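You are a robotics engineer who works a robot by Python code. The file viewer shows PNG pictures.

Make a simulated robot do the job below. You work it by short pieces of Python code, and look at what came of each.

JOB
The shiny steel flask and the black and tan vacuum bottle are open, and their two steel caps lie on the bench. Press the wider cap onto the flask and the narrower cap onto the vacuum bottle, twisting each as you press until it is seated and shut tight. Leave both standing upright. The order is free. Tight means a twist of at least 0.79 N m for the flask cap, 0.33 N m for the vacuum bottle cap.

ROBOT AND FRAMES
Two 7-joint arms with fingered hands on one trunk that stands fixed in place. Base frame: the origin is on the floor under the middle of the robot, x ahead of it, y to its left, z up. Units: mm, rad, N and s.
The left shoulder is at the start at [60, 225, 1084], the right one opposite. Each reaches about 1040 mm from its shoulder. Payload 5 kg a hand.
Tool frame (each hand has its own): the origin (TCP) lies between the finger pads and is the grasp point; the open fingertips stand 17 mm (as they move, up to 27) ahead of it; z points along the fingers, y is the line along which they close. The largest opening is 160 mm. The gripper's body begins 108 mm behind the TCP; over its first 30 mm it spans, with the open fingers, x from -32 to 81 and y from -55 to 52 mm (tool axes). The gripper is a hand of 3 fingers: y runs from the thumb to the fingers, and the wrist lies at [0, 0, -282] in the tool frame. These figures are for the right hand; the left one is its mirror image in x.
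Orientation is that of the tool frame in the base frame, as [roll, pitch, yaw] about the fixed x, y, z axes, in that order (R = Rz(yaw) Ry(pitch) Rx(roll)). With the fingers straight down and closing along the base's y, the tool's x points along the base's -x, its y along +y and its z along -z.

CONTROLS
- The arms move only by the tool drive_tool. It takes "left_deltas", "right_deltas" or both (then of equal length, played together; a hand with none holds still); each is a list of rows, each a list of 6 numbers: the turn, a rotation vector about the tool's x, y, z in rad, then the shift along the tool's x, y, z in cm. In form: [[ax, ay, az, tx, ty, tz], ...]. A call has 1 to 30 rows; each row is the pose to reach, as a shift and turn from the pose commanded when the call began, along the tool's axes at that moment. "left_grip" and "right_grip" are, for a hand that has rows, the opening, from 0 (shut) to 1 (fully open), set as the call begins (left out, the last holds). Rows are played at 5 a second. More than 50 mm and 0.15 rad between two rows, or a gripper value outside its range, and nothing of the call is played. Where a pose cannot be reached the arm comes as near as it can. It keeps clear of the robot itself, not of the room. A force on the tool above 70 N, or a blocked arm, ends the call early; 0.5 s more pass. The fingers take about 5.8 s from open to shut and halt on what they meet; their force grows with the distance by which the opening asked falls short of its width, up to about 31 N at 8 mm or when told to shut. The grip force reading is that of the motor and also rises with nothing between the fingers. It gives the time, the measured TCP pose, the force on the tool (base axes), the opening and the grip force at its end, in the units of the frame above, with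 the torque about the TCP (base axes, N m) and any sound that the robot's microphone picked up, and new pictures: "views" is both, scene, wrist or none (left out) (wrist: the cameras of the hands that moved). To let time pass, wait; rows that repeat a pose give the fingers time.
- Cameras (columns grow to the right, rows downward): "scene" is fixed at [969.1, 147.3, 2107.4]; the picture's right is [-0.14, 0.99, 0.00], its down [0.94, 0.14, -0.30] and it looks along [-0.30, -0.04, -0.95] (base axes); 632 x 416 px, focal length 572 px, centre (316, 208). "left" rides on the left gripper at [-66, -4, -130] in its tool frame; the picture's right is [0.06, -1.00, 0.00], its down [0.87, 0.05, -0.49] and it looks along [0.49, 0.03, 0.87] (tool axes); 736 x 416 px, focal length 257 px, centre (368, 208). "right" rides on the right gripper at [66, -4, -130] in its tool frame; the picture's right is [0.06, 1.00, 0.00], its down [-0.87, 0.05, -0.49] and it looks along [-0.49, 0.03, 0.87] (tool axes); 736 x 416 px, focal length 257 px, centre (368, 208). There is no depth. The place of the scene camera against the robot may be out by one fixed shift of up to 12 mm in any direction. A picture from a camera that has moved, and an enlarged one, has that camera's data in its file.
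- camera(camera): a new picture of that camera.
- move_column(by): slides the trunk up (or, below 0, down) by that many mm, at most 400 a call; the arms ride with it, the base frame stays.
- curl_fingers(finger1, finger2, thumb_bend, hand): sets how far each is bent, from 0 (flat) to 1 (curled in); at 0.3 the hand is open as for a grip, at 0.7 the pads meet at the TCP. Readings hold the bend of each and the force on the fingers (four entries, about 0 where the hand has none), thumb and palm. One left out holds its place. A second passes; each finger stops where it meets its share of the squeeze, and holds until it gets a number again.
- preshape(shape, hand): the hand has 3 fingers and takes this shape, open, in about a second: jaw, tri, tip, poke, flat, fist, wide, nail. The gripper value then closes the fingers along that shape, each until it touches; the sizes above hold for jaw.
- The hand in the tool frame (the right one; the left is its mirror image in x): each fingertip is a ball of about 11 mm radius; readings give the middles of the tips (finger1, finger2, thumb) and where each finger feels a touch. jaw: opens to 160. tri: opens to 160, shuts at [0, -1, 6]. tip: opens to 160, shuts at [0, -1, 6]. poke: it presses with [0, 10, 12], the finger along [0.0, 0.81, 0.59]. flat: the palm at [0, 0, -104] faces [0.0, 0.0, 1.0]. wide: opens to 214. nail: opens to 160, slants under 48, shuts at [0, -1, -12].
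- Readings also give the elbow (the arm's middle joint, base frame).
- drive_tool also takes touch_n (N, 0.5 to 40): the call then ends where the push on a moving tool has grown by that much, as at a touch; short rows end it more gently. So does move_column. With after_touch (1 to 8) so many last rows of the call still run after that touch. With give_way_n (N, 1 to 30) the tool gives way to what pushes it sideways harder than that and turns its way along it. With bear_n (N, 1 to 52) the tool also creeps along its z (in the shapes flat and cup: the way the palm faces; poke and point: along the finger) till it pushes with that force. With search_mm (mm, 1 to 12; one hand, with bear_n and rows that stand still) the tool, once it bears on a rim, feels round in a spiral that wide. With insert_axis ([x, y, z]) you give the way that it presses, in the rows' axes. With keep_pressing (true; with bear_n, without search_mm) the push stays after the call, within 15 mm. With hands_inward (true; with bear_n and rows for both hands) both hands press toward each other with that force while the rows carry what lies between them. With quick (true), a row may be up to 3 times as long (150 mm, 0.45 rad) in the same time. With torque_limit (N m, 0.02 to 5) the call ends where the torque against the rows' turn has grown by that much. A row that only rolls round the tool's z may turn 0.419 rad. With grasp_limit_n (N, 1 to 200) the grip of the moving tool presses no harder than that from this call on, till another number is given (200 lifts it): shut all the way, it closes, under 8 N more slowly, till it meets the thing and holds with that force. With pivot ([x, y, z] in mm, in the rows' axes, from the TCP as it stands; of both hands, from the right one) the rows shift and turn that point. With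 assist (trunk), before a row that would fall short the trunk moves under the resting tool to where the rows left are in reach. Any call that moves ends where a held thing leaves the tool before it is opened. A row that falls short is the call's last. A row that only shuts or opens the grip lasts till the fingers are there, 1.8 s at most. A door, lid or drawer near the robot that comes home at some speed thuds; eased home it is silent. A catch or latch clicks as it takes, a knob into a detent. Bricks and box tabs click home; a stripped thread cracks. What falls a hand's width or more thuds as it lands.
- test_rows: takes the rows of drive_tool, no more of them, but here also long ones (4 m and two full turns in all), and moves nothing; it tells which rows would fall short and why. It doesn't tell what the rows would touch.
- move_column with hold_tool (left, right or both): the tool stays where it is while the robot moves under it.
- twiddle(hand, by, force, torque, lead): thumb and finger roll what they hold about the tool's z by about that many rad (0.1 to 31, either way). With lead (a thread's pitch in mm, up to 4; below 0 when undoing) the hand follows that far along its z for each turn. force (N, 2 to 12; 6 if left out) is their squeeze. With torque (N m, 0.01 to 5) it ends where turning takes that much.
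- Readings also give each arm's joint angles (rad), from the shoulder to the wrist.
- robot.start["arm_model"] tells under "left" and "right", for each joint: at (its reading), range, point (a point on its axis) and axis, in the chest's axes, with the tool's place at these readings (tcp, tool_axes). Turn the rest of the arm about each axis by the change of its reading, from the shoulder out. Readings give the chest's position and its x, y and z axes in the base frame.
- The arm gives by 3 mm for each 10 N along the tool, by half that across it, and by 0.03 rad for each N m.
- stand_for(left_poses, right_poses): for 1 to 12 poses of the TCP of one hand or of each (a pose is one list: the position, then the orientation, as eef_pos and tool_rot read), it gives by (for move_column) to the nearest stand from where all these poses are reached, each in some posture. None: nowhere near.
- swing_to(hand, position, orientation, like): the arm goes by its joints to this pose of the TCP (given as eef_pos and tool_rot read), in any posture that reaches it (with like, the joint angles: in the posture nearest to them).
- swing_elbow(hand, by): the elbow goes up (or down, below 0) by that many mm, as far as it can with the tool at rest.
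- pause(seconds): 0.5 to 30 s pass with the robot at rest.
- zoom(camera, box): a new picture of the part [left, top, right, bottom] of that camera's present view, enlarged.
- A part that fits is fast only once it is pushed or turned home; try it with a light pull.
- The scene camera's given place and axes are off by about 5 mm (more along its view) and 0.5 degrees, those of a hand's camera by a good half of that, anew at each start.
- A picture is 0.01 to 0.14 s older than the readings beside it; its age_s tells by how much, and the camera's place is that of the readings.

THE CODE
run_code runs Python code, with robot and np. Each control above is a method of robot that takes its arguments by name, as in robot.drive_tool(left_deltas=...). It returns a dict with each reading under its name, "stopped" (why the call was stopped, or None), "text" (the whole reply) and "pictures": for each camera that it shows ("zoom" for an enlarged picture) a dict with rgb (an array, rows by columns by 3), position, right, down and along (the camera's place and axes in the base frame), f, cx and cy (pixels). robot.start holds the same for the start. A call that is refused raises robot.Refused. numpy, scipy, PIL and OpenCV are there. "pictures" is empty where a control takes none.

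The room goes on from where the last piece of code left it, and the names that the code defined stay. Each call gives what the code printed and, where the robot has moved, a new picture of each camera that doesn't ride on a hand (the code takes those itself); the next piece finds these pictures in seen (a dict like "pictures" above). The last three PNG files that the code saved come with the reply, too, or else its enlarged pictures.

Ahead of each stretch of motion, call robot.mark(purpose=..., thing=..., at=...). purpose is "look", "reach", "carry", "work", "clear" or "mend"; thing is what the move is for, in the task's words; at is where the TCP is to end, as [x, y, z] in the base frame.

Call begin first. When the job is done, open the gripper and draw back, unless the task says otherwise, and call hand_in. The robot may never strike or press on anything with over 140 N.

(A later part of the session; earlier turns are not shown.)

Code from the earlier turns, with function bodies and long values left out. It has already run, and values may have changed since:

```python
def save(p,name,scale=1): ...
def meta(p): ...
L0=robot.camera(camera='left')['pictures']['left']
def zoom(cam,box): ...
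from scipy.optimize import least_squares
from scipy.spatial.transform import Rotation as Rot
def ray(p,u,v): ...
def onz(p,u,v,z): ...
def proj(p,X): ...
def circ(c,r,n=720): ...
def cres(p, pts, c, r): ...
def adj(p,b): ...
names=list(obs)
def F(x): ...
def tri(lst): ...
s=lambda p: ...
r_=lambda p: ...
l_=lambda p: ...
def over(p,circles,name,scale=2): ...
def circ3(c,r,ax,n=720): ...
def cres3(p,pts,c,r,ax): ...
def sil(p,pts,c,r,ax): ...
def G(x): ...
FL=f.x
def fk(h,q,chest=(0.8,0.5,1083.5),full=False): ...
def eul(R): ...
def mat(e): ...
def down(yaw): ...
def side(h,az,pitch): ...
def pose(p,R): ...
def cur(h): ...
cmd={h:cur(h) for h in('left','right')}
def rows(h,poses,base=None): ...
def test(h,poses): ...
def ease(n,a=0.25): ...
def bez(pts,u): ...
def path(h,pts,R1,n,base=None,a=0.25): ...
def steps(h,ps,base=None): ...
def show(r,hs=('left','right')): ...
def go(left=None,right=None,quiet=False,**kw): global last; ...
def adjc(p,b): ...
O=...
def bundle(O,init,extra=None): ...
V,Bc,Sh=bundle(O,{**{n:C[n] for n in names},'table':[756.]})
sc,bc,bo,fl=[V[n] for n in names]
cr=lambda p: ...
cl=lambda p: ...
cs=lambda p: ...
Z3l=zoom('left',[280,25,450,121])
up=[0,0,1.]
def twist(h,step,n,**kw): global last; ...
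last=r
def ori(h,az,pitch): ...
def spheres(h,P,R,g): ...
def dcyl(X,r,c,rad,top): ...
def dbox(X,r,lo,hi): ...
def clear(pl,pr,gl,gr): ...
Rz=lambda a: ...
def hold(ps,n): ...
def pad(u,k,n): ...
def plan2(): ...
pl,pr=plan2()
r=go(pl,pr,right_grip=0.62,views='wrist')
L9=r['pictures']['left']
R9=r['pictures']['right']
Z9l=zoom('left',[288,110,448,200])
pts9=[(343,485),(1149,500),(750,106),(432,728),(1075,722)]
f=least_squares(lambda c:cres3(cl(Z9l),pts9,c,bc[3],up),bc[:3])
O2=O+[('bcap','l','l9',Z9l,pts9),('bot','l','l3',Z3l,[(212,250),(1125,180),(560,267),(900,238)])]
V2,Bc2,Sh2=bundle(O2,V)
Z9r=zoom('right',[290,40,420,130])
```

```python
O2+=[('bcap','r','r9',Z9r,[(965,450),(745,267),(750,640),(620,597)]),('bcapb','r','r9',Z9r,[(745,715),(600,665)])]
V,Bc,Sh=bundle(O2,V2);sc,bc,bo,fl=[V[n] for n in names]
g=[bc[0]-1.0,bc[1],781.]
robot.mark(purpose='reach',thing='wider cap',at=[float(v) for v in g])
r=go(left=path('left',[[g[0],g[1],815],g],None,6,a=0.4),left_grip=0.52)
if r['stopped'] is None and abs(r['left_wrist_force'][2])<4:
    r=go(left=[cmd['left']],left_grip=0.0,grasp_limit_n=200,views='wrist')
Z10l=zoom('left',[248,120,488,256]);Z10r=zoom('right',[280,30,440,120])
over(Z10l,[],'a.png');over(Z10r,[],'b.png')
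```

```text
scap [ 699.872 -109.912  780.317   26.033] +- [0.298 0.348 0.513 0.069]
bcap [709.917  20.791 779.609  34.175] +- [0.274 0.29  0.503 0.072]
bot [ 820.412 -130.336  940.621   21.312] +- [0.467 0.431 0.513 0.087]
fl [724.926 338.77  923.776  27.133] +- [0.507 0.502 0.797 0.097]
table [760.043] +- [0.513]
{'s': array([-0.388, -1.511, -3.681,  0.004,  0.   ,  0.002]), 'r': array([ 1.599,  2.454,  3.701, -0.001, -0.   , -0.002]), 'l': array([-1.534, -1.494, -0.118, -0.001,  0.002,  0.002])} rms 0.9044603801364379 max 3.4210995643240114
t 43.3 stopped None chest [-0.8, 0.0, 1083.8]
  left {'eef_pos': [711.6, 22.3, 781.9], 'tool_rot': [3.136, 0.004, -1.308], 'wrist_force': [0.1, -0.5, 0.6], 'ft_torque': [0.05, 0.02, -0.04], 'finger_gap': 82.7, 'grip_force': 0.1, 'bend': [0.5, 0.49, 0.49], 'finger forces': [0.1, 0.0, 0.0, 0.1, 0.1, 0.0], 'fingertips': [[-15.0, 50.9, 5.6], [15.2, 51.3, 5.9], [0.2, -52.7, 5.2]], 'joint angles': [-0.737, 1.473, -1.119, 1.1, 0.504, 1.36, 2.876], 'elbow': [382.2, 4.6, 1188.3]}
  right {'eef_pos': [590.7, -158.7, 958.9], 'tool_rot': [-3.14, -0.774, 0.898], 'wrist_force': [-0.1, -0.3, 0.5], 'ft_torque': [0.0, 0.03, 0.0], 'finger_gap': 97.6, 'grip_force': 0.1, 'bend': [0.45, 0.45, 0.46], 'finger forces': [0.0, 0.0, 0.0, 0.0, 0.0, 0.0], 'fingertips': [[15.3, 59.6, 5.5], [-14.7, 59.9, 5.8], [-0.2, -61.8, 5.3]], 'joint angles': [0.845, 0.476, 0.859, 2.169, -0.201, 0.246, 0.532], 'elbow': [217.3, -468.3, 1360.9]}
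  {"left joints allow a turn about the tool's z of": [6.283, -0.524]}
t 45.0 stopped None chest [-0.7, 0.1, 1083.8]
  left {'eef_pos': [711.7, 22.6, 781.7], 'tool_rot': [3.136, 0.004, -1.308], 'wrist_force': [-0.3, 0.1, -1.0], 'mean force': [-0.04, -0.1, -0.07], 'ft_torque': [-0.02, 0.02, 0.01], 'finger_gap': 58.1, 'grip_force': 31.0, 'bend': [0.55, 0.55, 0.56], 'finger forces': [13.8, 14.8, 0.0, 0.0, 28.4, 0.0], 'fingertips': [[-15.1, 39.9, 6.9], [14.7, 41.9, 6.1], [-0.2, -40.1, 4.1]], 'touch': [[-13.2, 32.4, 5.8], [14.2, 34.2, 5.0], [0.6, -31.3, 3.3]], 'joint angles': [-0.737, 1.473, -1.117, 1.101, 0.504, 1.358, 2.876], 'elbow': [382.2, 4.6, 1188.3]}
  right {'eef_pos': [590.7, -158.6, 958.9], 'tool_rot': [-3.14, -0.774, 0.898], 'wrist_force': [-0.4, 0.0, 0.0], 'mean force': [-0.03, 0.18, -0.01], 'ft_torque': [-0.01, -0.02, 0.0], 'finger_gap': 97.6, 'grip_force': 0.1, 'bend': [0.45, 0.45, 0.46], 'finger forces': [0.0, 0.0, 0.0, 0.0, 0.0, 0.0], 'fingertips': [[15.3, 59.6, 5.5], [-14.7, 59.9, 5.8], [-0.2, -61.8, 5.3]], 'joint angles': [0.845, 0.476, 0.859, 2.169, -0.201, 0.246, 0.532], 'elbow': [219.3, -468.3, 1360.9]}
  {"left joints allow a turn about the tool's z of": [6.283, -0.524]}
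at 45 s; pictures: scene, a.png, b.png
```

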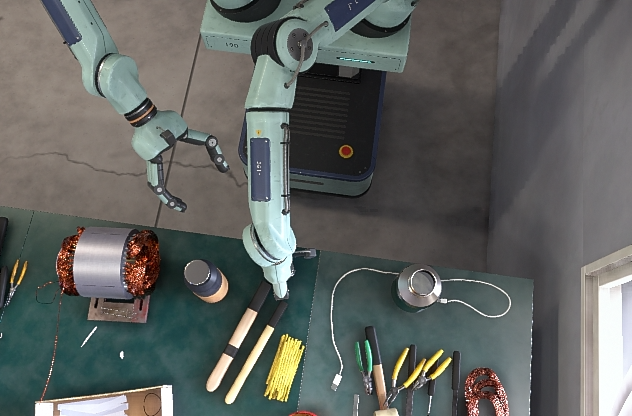

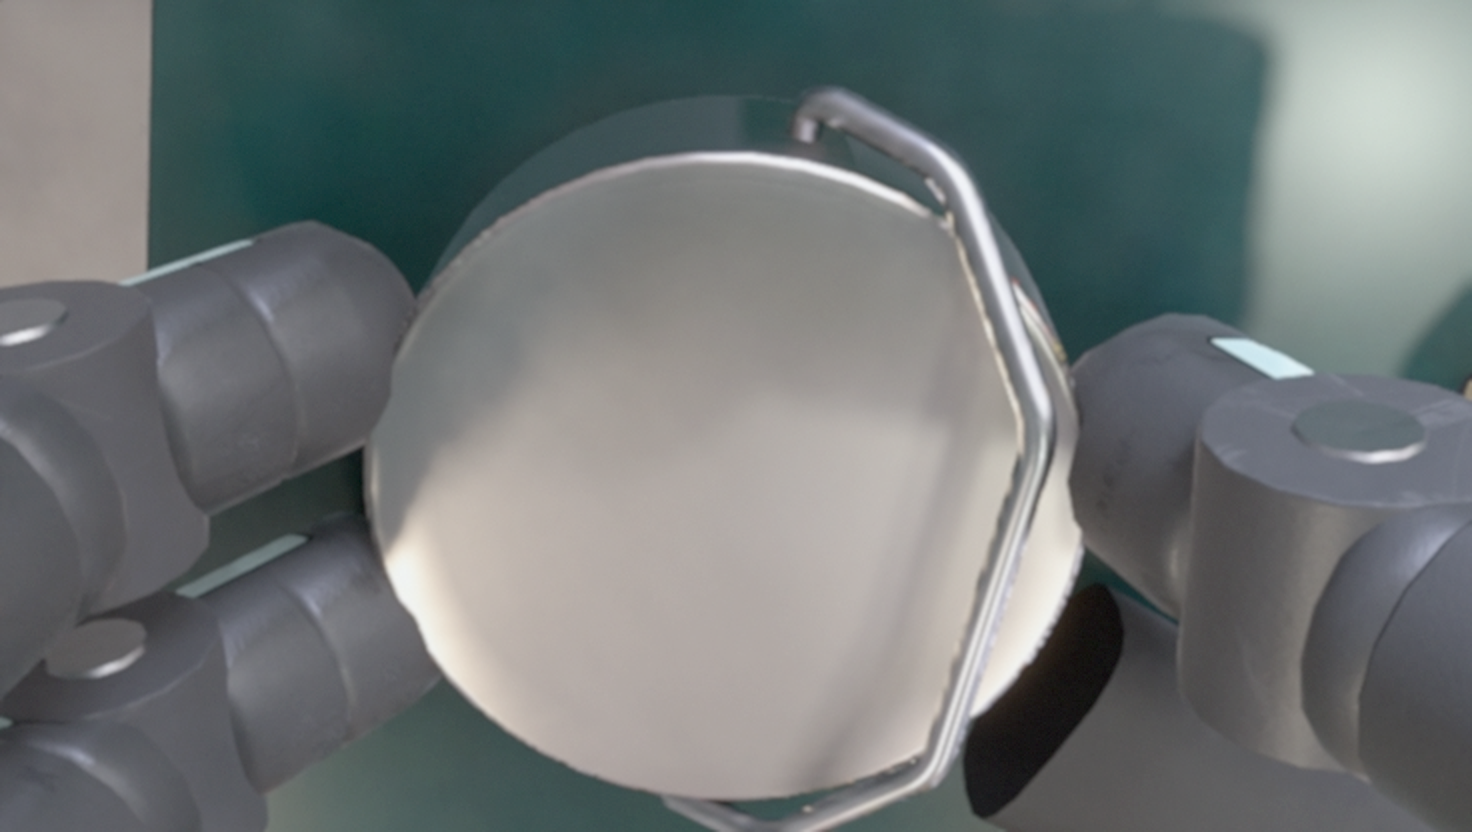

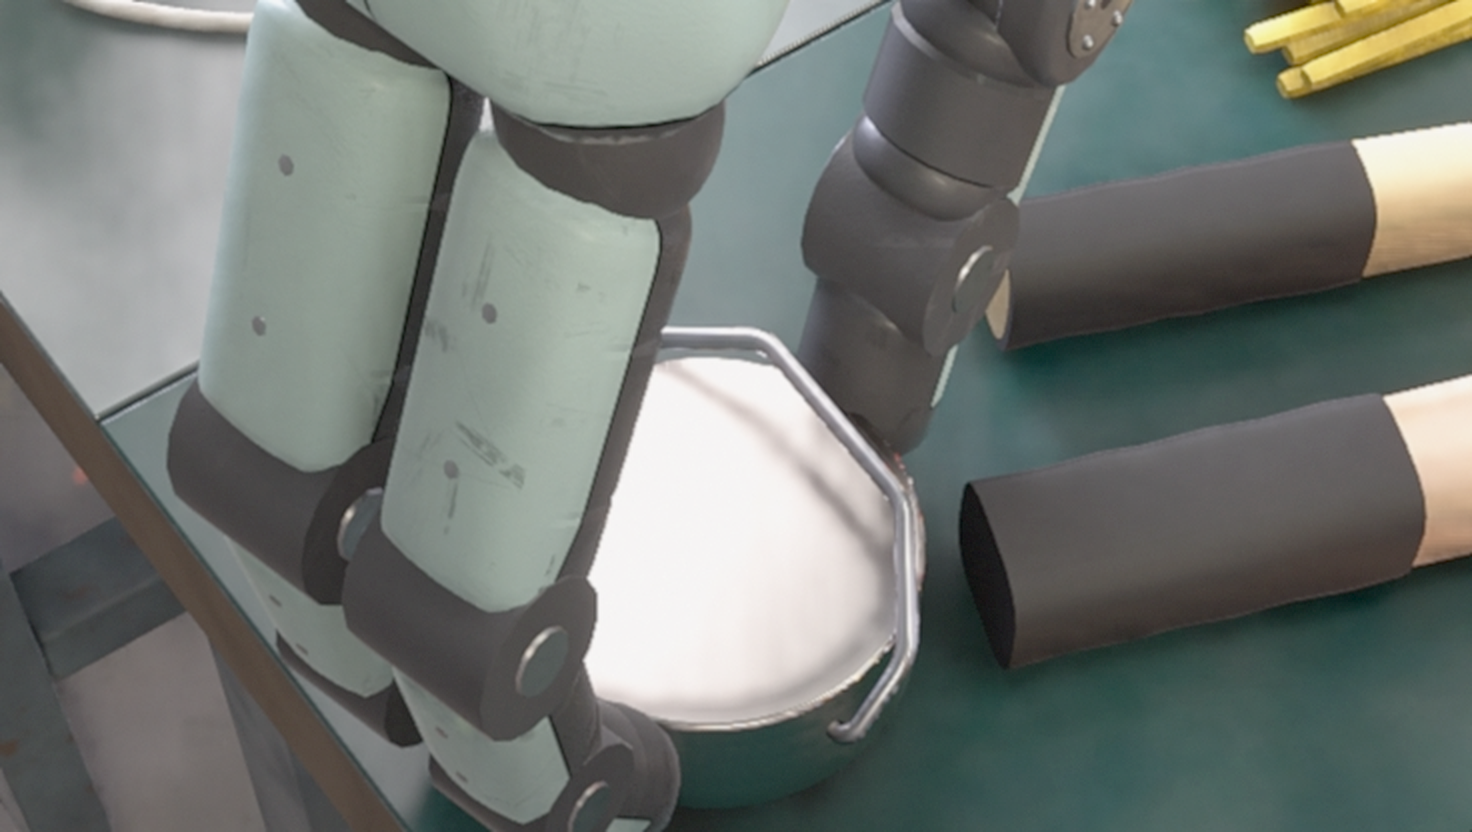

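```python
f=least_squares(lambda c:cres3(cl(Z10l),[(364,480),(725,151),(715,799),(470,700),(1040,655)],c,bc[3],up),bc[:3]);P,R=cur('left')
capT2=R.T@(f.x-P);capAx=R.T@np.array([0,0,-1.]);print(f.x,f.fun,capT2,capAx)
s,r_,l_=cs,(lambda p:adjc(p,Bc['r']+Sh['r0'])),(lambda p:adjc(p,Bc['l']+Sh['l0']))
f=least_squares(G,FL,x_scale=[1,1,1,.01,.01,1,1,1,1]);FL=f.x;print(FL,np.abs(f.fun).max())
axF=np.array([FL[3],FL[4],1]);axF/=np.linalg.norm(axF);TF=Rot.from_rotvec(np.cross([0,0,1],axF)).as_matrix()
RR=TF@side('right',0.9,0.09);dR=RR[:,2]
gF=FL[:3]-axF*(FL[2]-840)-3*dR
RC=TF@down(2.15);above=FL[:3]+axF*32
n=19
Pl=cmd['left'][0]
pl=hold(path('left',[Pl+[0,0,150],[715,120,1010],above+[0,-20,70],above],RC,15),n)
Pr=cmd['right'][0]
pr=[cmd['right']]*2+path('right',[[560,20,880],gF-220*dR,gF-100*dR,gF],None,17)
wr=pad(ease(10,0.3),2,n);rv=Rot.from_matrix(cmd['right'][1].T@RR).as_rotvec()
pr=[(p[0],cmd['right'][1]@Rot.from_rotvec(rv*w).as_matrix()) for p,w in zip(pr,wr)]
print(steps('left',pl),steps('right',pr));clear(pl,pr,58,135)
print(robot.test_rows(left_deltas=rows('left',pl),right_deltas=rows('right',pr))['text'])
```

```text
[709.827  20.657 781.264] [ 0.174 -0.097 -0.109 -0.121  0.123] [1.391 2.311 0.444] [ 0.004 -0.006  1.   ]
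[724.93  338.655 923.844   0.038  -0.005  27.099  49.754 158.309  58.407] 0.6674149322561553
(np.float64(40.43994180181922), 0.02683743622755868) (np.float64(42.955734053225015), 0.09872802479096039)
0 [709.  21. 786.] [ 590. -160.  960.] [151.  80. 184. 196.   7.  94. 428.  16. 172.]
1 [709.  22. 803.] [ 590. -160.  960.] [149.  84. 187. 199.  24.  94. 428.  16. 172.]
2 [709.  25. 829.] [ 589. -155.  958.] [137.  97. 191. 201.  50.  92. 424.  18. 170.]
3 [710.  36. 866.] [ 587. -142.  952.] [122. 118. 193. 210.  87.  86. 411.  15. 164.]
4 [711.  54. 901.] [ 584. -118.  942.] [120. 134. 190. 227. 123.  80. 390.  24. 153.]
5 [712.  81. 932.] [581. -86. 930.] [130. 155. 185. 255. 153.  77. 360.  40. 140.]
6 [714. 113. 957.] [579. -45. 916.] [141. 185. 161. 290. 178.  77. 325.  73. 126.]
7 [716. 149. 975.] [579.  -4. 903.] [148. 220. 133. 328. 196.  86. 289. 110. 113.]
8 [719. 187. 988.] [583.  37. 892.] [156. 257. 101. 367. 209. 101. 253. 149. 101.]
9 [721. 227. 995.] [589.  79. 882.] [162. 295.  73. 405. 216. 119. 217. 188.  91.]
10 [723. 267. 995.] [599. 120. 874.] [165. 331.  52. 443. 216. 141. 181. 196.  69.]
11 [725. 304. 987.] [612. 160. 866.] [160. 362.  38. 476. 208. 166. 145. 206.  57.]
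12 [726. 327. 974.] [629. 199. 860.] [142. 379.  25. 495. 195. 193. 110. 218.  51.]
13 [726. 337. 961.] [649. 237. 854.] [116. 385.  13. 502. 182. 216.  76. 233.  45.]
14 [726. 339. 956.] [672. 272. 849.] [ 97. 386.   9. 503. 177. 214.  45. 249.  40.]
15 [726. 339. 956.] [692. 301. 845.] [ 82. 386.   9. 503. 177. 215.  25. 264.  36.]
16 [726. 339. 956.] [708. 321. 843.] [ 62. 386.   9. 503. 177. 217.  17. 276.  33.]
17 [726. 339. 956.] [717. 333. 841.] [ 51. 386.   9. 503. 177. 219.  16. 283.  32.]
18 [726. 339. 956.] [720. 337. 840.] [ 47. 386.   9. 503. 177. 219.  16. 286.  31.]
every row is in reach
left fingertips at the last pose, as now bent (base frame): [[691.0, 331.0, 952.0], [707.0, 305.0, 952.0], [767.0, 361.0, 951.0]]
right fingertips at the last pose, as now bent (base frame): [[772.0, 305.0, 852.0], [769.0, 303.0, 822.0], [675.0, 379.0, 841.0]]
at 45 s; pictures: scene
```

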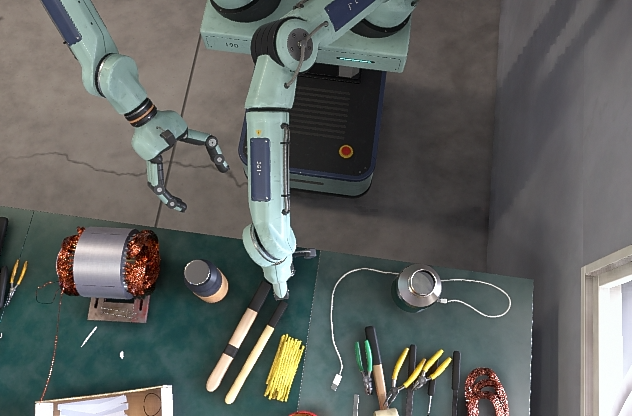

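```python
above=FL[:3]+axF*29-RC@np.array([1.2,2.0,0])
pl=hold(path('left',[Pl+[0,0,150],[715,120,1010],above+[0,-20,72],above],RC,16),n)
robot.mark(purpose='carry',thing='wider cap',at=[float(v) for v in above])
r=go(pl,pr,right_grip=0.83,views='wrist')
L11=r['pictures']['left'];R11=r['pictures']['right']
over(cl(L11),[(FL[:3],FL[5])],'a.png');over(cr(R11),[(FL[:3],FL[5]),(FL[:3]-axF*(FL[2]-855),50)],'b.png')
```

```text
t 49.3 stopped None chest [-0.4, 0.1, 1083.5]
  left {'eef_pos': [733.9, 341.8, 954.3], 'tool_rot': [3.109, 0.032, -1.002], 'wrist_force': [-0.4, 0.3, -0.7], 'ft_torque': [0.01, -0.02, 0.02], 'finger_gap': 57.6, 'grip_force': 31.2, 'bend': [0.55, 0.55, 0.56], 'finger forces': [14.2, 15.3, 0.1, 0.0, 29.4, 0.0], 'fingertips': [[-15.1, 39.9, 6.9], [14.7, 41.9, 6.1], [-0.2, -40.1, 4.1]], 'touch': [[-13.4, 33.0, 5.9], [14.3, 34.0, 5.1], [1.2, -31.1, 3.5]], 'joint angles': [-0.335, 1.143, -1.239, 0.911, 0.157, 1.754, 2.684], 'elbow': [420.9, 198.4, 1259.0]}
  right {'eef_pos': [719.9, 337.3, 838.0], 'tool_rot': [-2.851, -1.454, 0.61], 'wrist_force': [0.4, 0.2, -0.6], 'ft_torque': [0.0, 0.01, 0.0], 'finger_gap': 132.7, 'grip_force': 0.2, 'bend': [0.37, 0.37, 0.37], 'finger forces': [0.0, 0.0, 0.0, 0.0, 0.0, 0.1], 'fingertips': [[14.2, 76.7, 7.5], [-15.7, 77.5, 7.1], [0.1, -77.8, 5.7]], 'joint angles': [0.054, 1.688, 0.812, 1.384, -0.368, -0.67, 0.827], 'elbow': [457.2, -195.2, 1016.2]}
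  {"left joints allow a turn about the tool's z of": [6.283, -1.222], "right joints allow a turn about the tool's z of": [3.142, -6.109]}
at 49 s; pictures: scene, a.png, b.png
```

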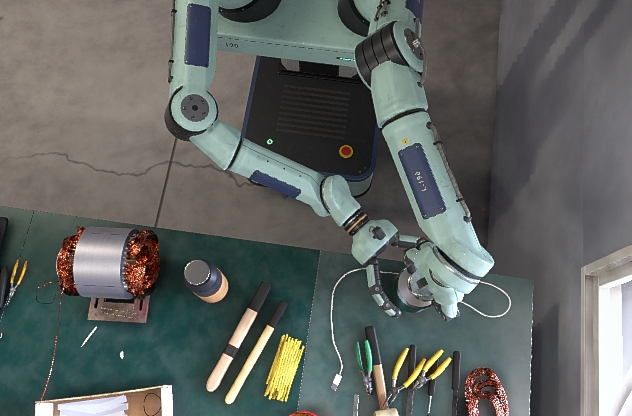

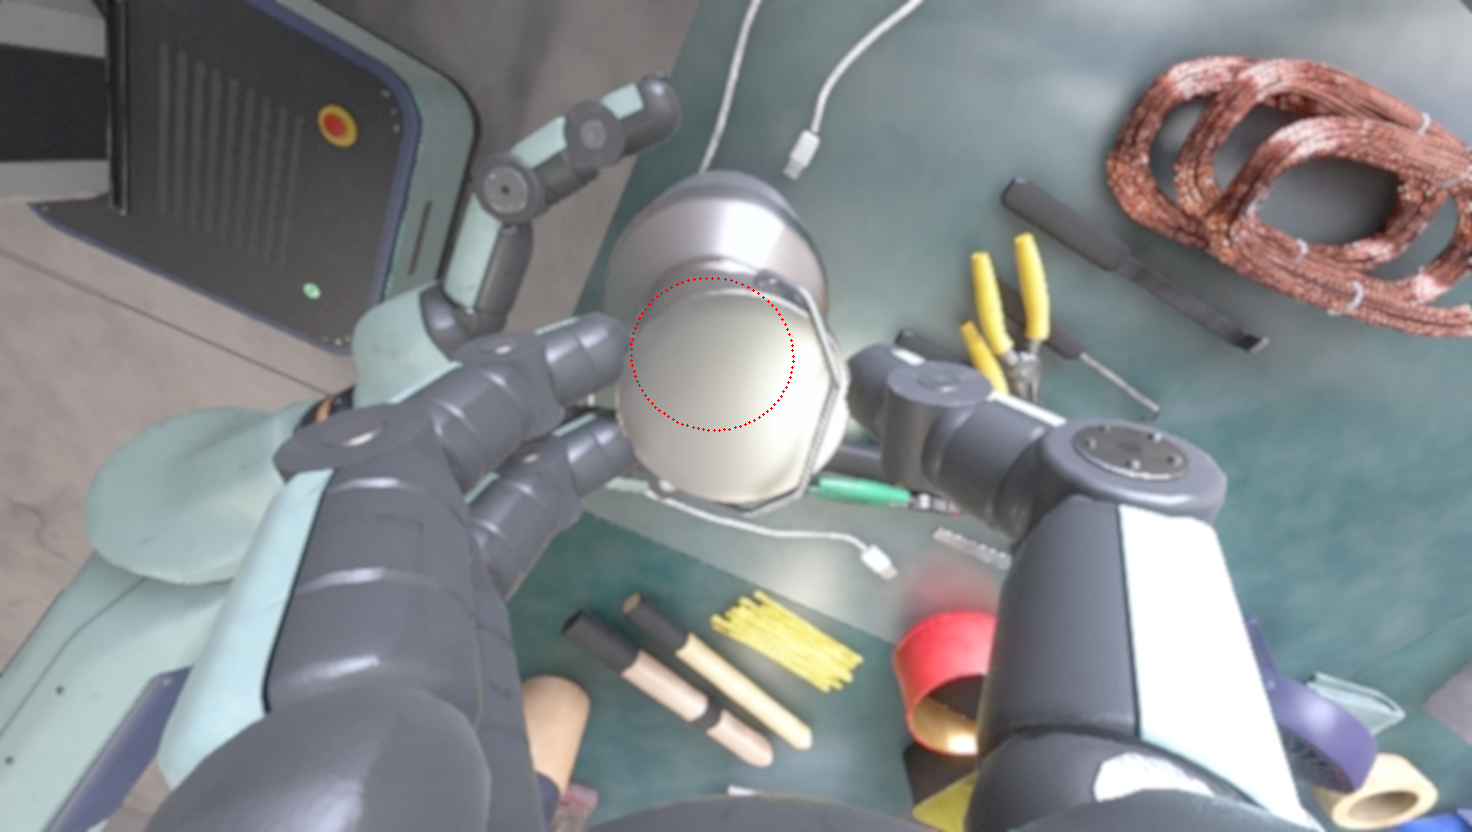

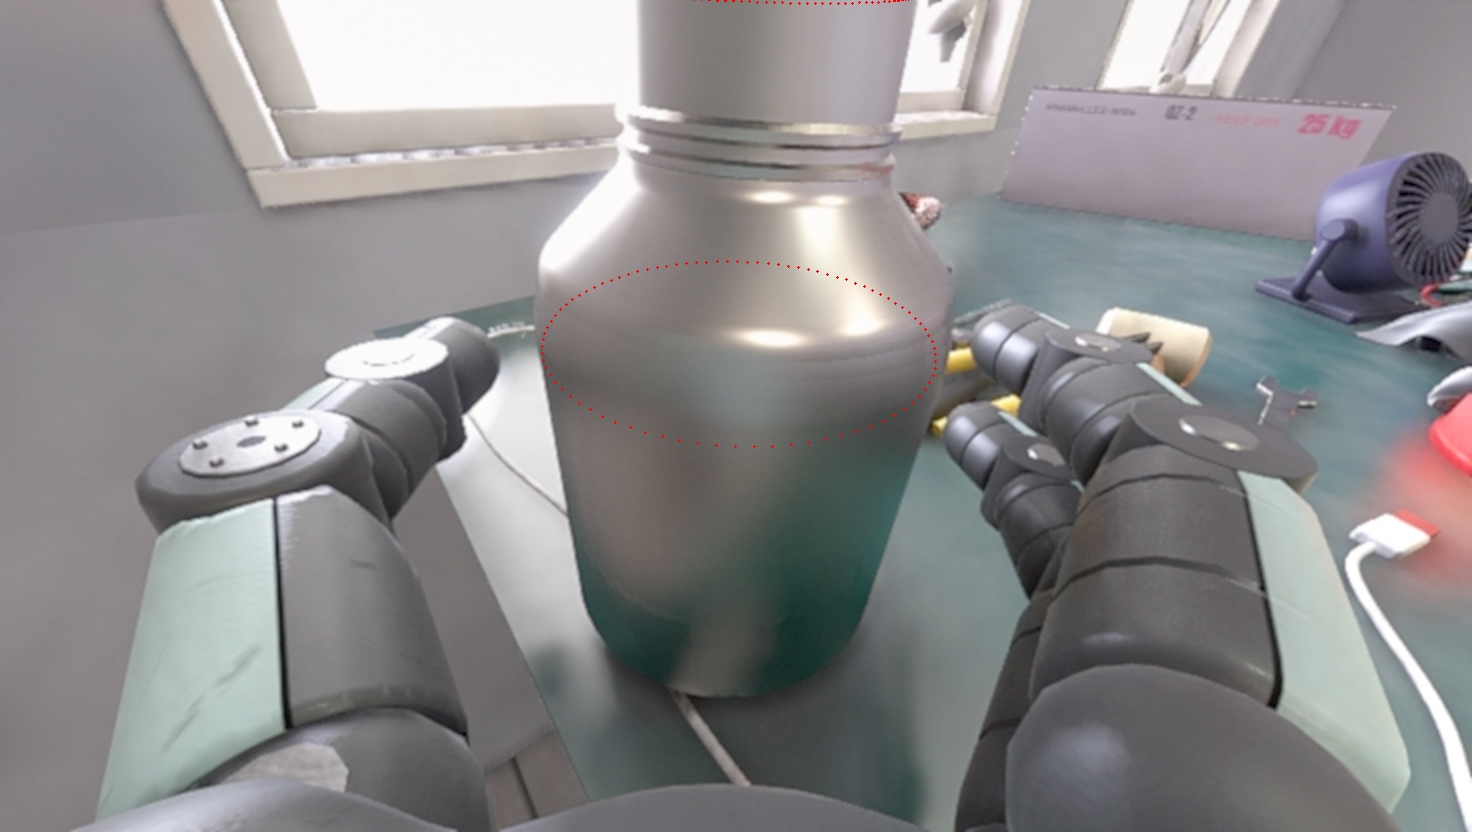

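```python
def fitflask(p,neck,body):
    def H(x):
        ax=np.array([FL[3],FL[4],1])+x[2]*RR[:,1];ax/=np.linalg.norm(ax);c=[x[0],x[1],FL[2]]
        return sil(p,neck,c,FL[5],ax)+sil(p,body,c,FL[6],ax)
    return least_squares(H,[FL[0],FL[1],0.001],x_scale=[1,1,.01])
f=fitflask(cr(R11),[(638,20),(639,90),(909,20),(900,100)],[(545,370),(576,545),(931,400),(880,560)]);print(f.x,f.fun)
P,R=cur('right');cF=np.array([f.x[0],f.x[1],FL[2]])-(axF+f.x[2]*RR[:,1])*(FL[2]-840);dT=R.T@(cF-P);print('flask axis in tool',dT,'cmd',cmd['left'][0],cmd['right'][0])
sh=np.clip(dT[1]+0.5,-3,3)*RR[:,1]+6*axF
robot.mark(purpose='reach',thing='flask',at=[float(v) for v in cmd['right'][0]+sh])
r=go(right=[(cmd['right'][0]+sh*u,RR) for u in(0.35,0.7,0.9,1.0)],right_grip=0.0,grasp_limit_n=200,views='wrist')
R12=r['pictures']['right'];over(R12,[],'a.png')
```

```text
[725.904 336.699   0.009] [-1.529 -1.318 -1.847 -0.379  1.186  0.424 -0.094  1.04 ]
flask axis in tool [2.304 1.538 1.368] cmd [727.037 340.616 952.795] [719.931 336.714 840.388]
t 50.7 stopped None chest [-0.4, 0.1, 1083.5]
  left {'eef_pos': [733.9, 341.7, 954.3], 'tool_rot': [3.109, 0.032, -1.002], 'wrist_force': [0.3, -0.9, -1.1], 'ft_torque': [-0.01, 0.0, 0.03], 'finger_gap': 57.6, 'grip_force': 31.0, 'bend': [0.55, 0.55, 0.56], 'finger forces': [14.4, 15.3, 0.0, 0.0, 29.3, 0.0], 'fingertips': [[-15.1, 39.9, 6.9], [14.7, 41.9, 6.1], [-0.2, -40.1, 4.1]], 'touch': [[-13.2, 32.9, 5.7], [14.2, 33.5, 5.1], [1.3, -30.9, 3.3]], 'joint angles': [-0.335, 1.143, -1.239, 0.911, 0.157, 1.754, 2.684], 'elbow': [420.9, 198.4, 1259.0]}
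  right {'eef_pos': [721.4, 336.2, 845.3], 'tool_rot': [-2.854, -1.455, 0.614], 'wrist_force': [0.0, 0.0, -0.3], 'ft_torque': [0.0, 0.03, -0.02], 'finger_gap': 108.4, 'grip_force': 0.0, 'bend': [0.45, 0.43, 0.42], 'finger forces': [0.0, 0.0, 0.0, 0.1, 0.1, 0.0], 'fingertips': [[14.7, 61.3, 6.8], [-15.3, 63.9, 5.6], [0.0, -66.9, 5.4]], 'joint angles': [0.052, 1.674, 0.813, 1.389, -0.354, -0.667, 0.822], 'elbow': [455.6, -194.3, 1020.9]}
  {"right joints allow a turn about the tool's z of": [3.316, -6.109]}
at 51 s; pictures: scene, a.png
```

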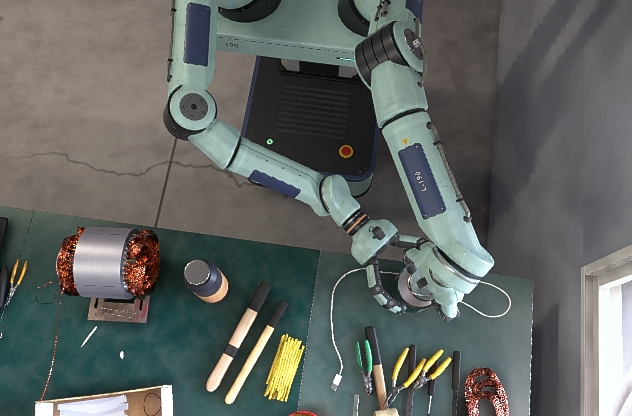

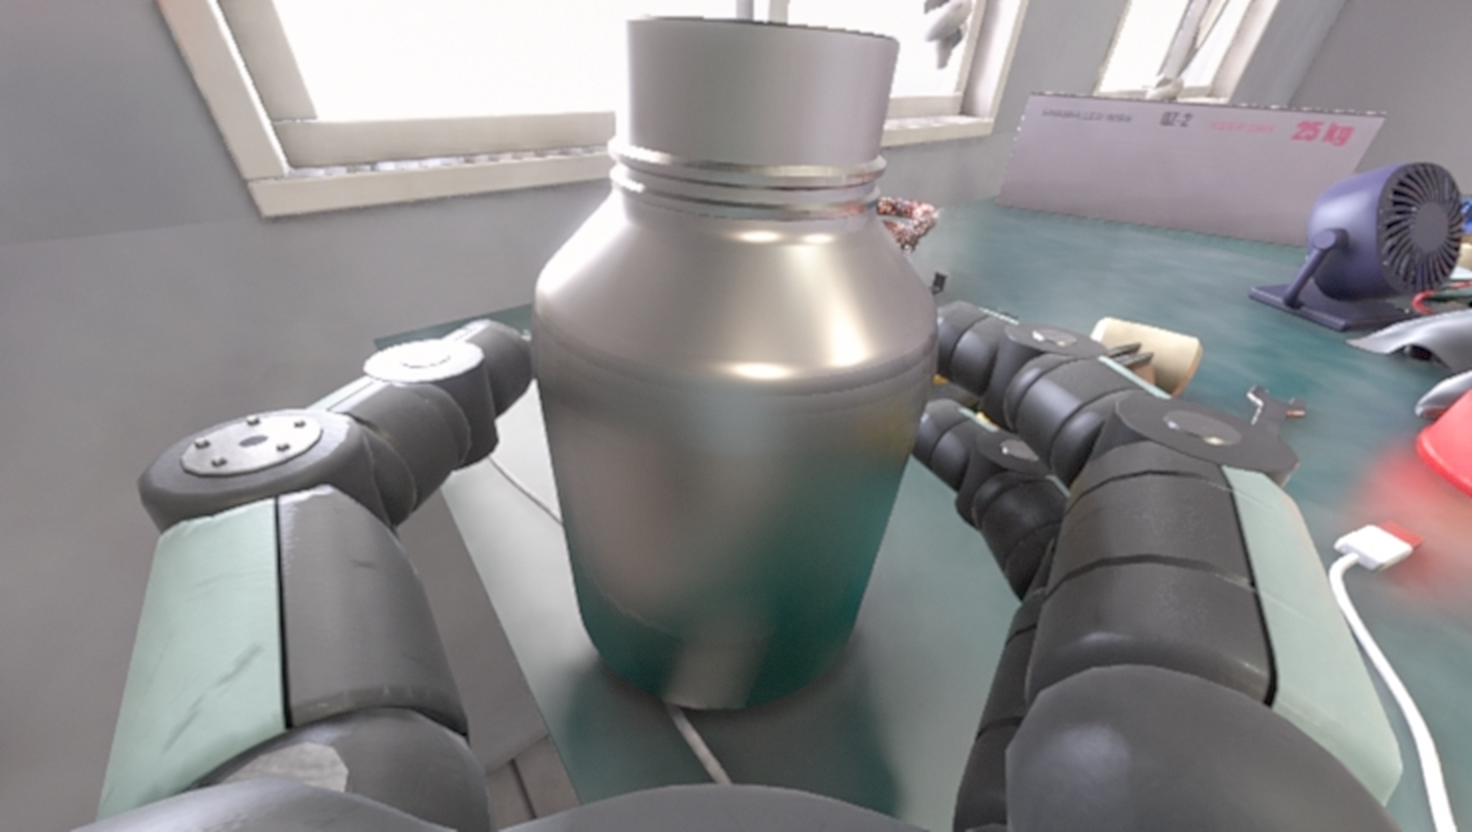

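```python
cmd['left']=cur('left')
rr_=robot.camera(camera='right');R13=rr_['pictures']['right'];print({k:v for k,v in rr_.items() if k!='pictures'})
Z13r=zoom('right',[270,0,490,124]);Z13l=zoom('left',[230,75,510,260])
over(R13,[],'a.png');save(Z13r,'b.png',2);save(Z13l,'c.png',2)
```

```text
{'stopped': None, 'text': 'taken', 'taken': ''}
at 51 s; pictures: a.png, b.png, c.png
```

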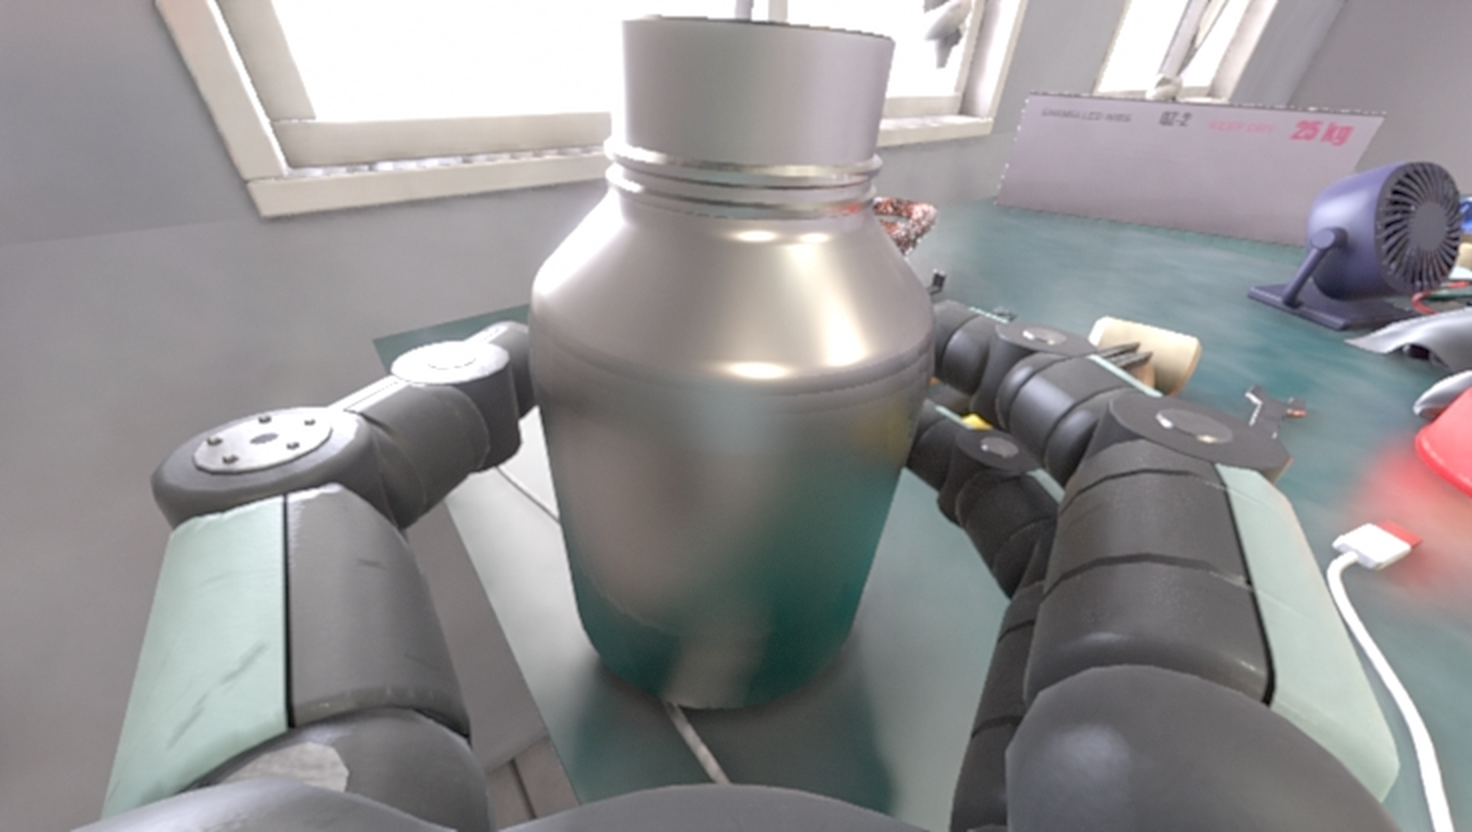

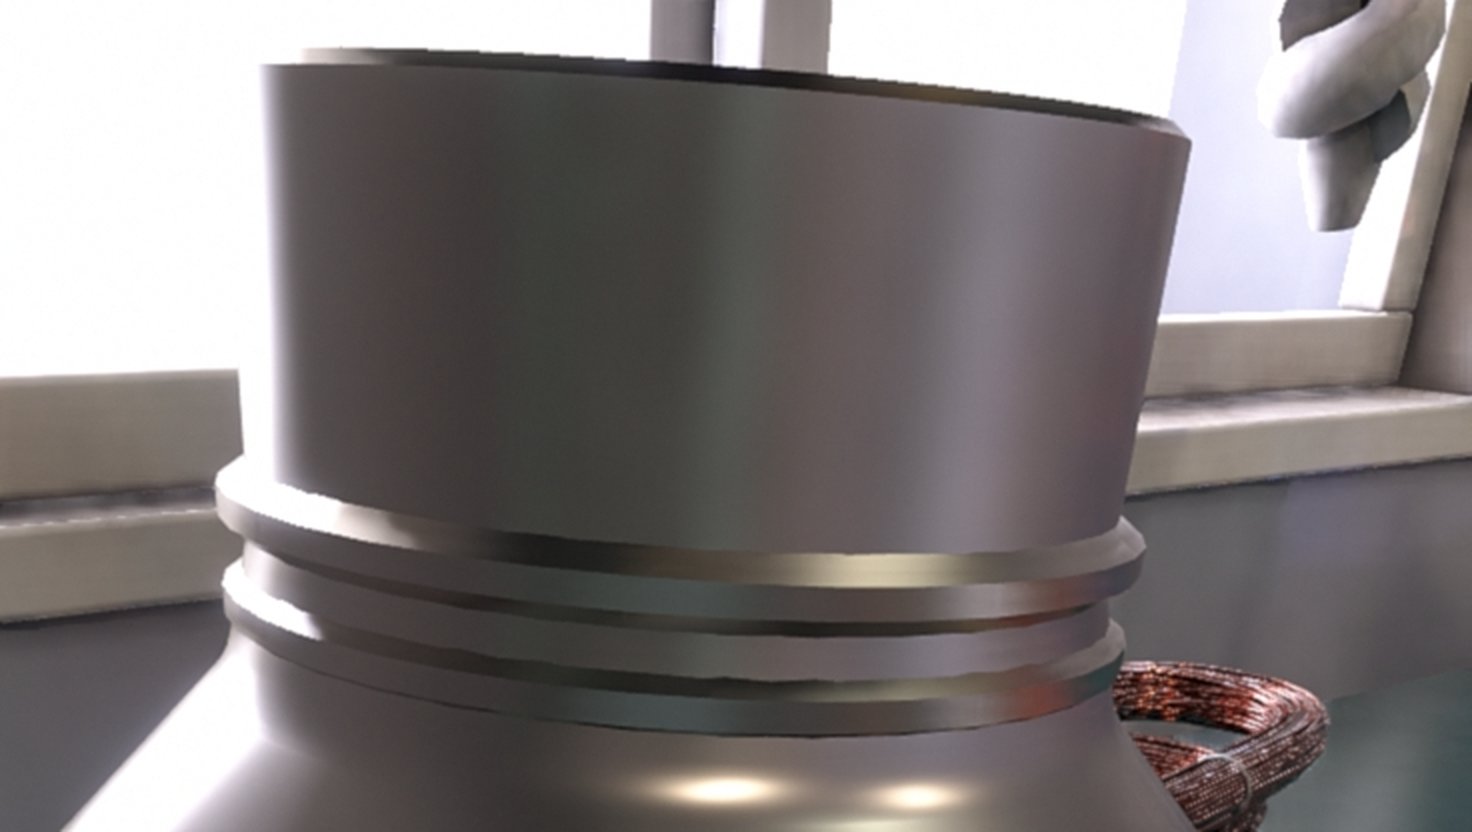

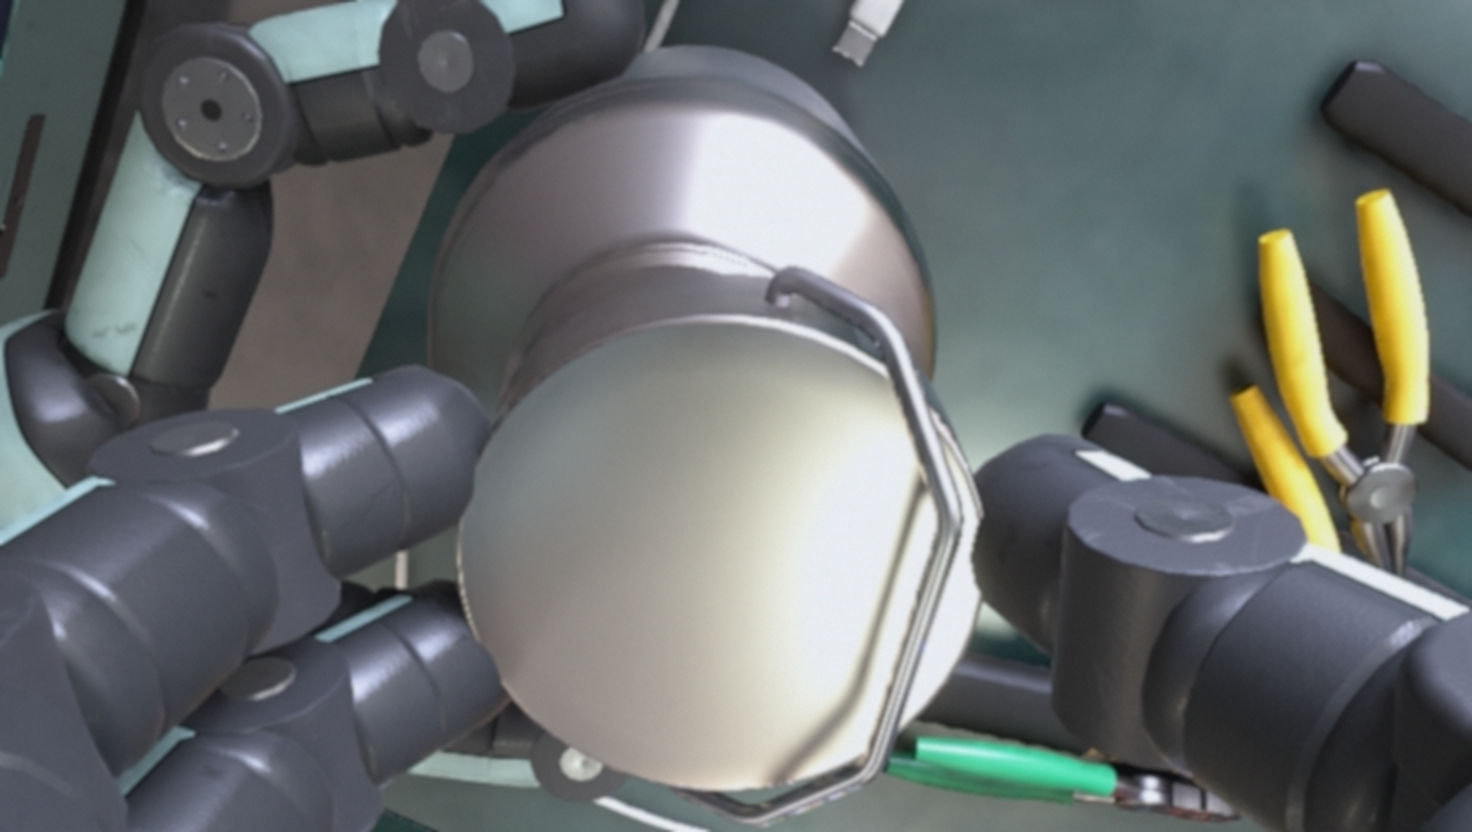

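```python
def H(x):
    ax=np.array([x[3],x[4],1]);ax/=np.linalg.norm(ax);c=x[:3]
    o=sil(cr(Z13r),[(238,372),(244,452),(1191,142),(1121,512)],c,x[5],ax)+sil(cr(R13),[(538,385),(573,570),(924,400),(872,570)],c,x[6],ax)
    o+=cres3(cr(Z13r),[(700,80),(1000,113),(400,66)],c,x[5],ax)
    o+=cres3(cl(Z13l),[(429,335),(936,335),(690,76)],c-x[7]*ax,x[6],ax)+cres3(cl(Z13l),[(700,44)],c-FL[7]*ax,x[6],ax)
    return o+[(x[3]-FL[3])/0.02,(x[4]-FL[4])/0.02,(x[6]-50)/1,(x[7]-56)/10]
f=least_squares(H,[725,338,924,.035,0.001,28,50,56],x_scale=[1,1,1,.01,.01,1,1,1]);print(f.x,f.fun);F2=f.x
fr=least_squares(lambda c:cres3(cl(Z13l),[(456,555),(720,314),(715,790),(535,717),(955,680)],c,bc[3],axF),[730,340,954.]);print('cap',fr.x,fr.fun)
P,R=cur('left');print(R.T@(fr.x-P),-R[:,2],-R@capAx)
ax2=np.array([F2[3],F2[4],1]);ax2/=np.linalg.norm(ax2)
print('offset',fr.x-(F2[:3]+ax2*(fr.x[2]-F2[2])))
```

```text
[723.821 336.929 923.894   0.022  -0.009  26.891  49.865  62.745] [ 0.078  0.081 -0.059 -0.027 -0.459  0.191 -0.279  0.482 -0.67  -0.355 -0.711 -0.089 -0.181  0.185 -0.019 -0.78  -0.187 -0.135  0.674]
cap [734.26  340.189 952.752] [ 0.238 -0.12  -0.068 -0.215  0.129]
[1.516 0.462 1.516] [ 0.045 -0.009  0.999] [ 0.038 -0.009  0.999]
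offset [9.803 3.507 0.008]
at 51 s; pictures: none, as the robot has not moved
```

```python
def camT(p,P,R):return R.T@(np.array(p['position'])-P),R.T@np.array(p['along'])
print(camT(L0,np.array(robot.start['left_eef_pos']),mat(robot.start['left_tool_rot'])))
print(camT(Z10l,np.array([711.7,22.6,781.7]),mat([3.136,0.004,-1.308])))
print(camT(Z13l,*cur('left')))
axm=np.array([0.03,-0.006,1]);axm/=np.linalg.norm(axm)
fs=least_squares(lambda c:cres3(cl(Z13l),[(429,335),(936,335),(690,76)],c,49.9,axm),[722,338,865.]);print('shoulder',fs.x,'-> at cap height',fs.x+axm*(952.7-fs.x[2]))
fs=least_squares(lambda c:cres3(cl(Z13l),[(429,335),(936,335),(690,76)],[c[0],c[1],866],c[2],axm),[722,338,50.]);print('shoulder',fs.x)
fq=least_squares(lambda c:cres3(cr(Z13r),[(215,485),(1146,550),(700,583)],[c[0],c[1],c[2]],28.9,axm),[724,338,902.]);print('ring R',fq.x)
fq2=least_squares(lambda c:cres3(cl(Z13l),[(675,243),(560,288),(760,262)],[c[0],c[1],fq.x[2]],28.9,axm),[724,338.]);print('ring L',fq2.x,fq2.fun)
```

```text
(array([ -66.83 ,   -2.026, -129.432]), array([0.492, 0.031, 0.87 ]))
(array([ -66.981,   -3.587, -129.955]), array([0.488, 0.031, 0.872]))
(array([ -67.301,   -5.074, -128.946]), array([0.49 , 0.031, 0.871]))
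shoulder [722.38  337.503 860.205] -> at cap height [725.154 336.949 952.657]
shoulder [721.949 339.127  48.611]
ring R [723.385 337.159 903.534]
ring L [724.782 339.122] [ 0.034 -0.017 -0.024]
at 51 s; pictures: none, as the robot has not moved
```

```python
P,R=cmd['left']
axm=np.array([0.032,-0.006,1]);axm/=np.linalg.norm(axm)
Rn=Rot.from_rotvec(np.cross(-R[:,2],axm)).as_matrix()@R
c1=P+[-9.1,-2.5,0]
pl=[(P+[-4.5,-1.25,-0.5],Rn)]+[(c1-axm*d,Rn) for d in(2,5,8,11,14,17,20,23,26,29)]
robot.mark(purpose='carry',thing='wider cap',at=[float(v) for v in c1-axm*24])
r=go(left=pl,touch_n=4,views='wrist')
Z14r=zoom('right',[250,0,510,147]);Z14l=zoom('left',[230,75,510,260])
save(Z14r,'b.png',2);save(Z14l,'c.png',2)
```

```text
t 53.9 stopped stopped in row 11 (left hand): the force on the tool changed by as much as was asked; the commanded pose now lies on the row's line, as far along as the tool got chest [-0.4, 0.0, 1083.5]
  left {'eef_pos': [724.4, 338.9, 931.7], 'tool_rot': [3.112, 0.02, -1.003], 'wrist_force': [0.0, -0.5, 0.1], 'ft_torque': [-0.15, 0.27, -0.01], 'finger_gap': 58.2, 'grip_force': 30.8, 'bend': [0.56, 0.55, 0.56], 'finger forces': [15.2, 15.2, 0.1, 0.0, 30.7, 0.0], 'fingertips': [[-15.0, 39.8, 6.2], [14.7, 41.9, 6.1], [0.2, -40.4, 4.6]], 'touch': [[-12.2, 31.5, 6.2], [14.0, 33.7, 5.0], [1.1, -31.5, 3.4]], 'joint angles': [-0.37, 1.14, -1.232, 1.025, 0.216, 1.649, 2.69], 'elbow': [420.4, 186.3, 1265.4]}
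  right {'eef_pos': [721.1, 336.0, 845.0], 'tool_rot': [-2.863, -1.454, 0.623], 'wrist_force': [-0.5, -0.4, 2.2], 'ft_torque': [-0.01, -0.06, 0.02], 'finger_gap': 90.0, 'grip_force': 31.0, 'bend': [0.47, 0.48, 0.48], 'finger forces': [14.7, 15.3, 0.0, 0.0, 30.1, 0.0], 'fingertips': [[15.3, 56.7, 5.1], [-14.8, 55.5, 5.7], [0.0, -57.6, 5.1]], 'touch': [[14.7, 49.2, 6.1], [-14.6, 48.1, 6.0], [-0.2, -47.6, 4.9]], 'joint angles': [0.054, 1.674, 0.813, 1.389, -0.358, -0.667, 0.822], 'elbow': [455.7, -193.8, 1022.9]}
  {"left joints allow a turn about the tool's z of": [6.283, -1.222], 'stopped in row 11 (left hand)': "the force on the tool changed by as much as was asked; the commanded pose now lies on the row's line, as far along as the tool got"}
at 54 s; pictures: scene, b.png, c.png
```

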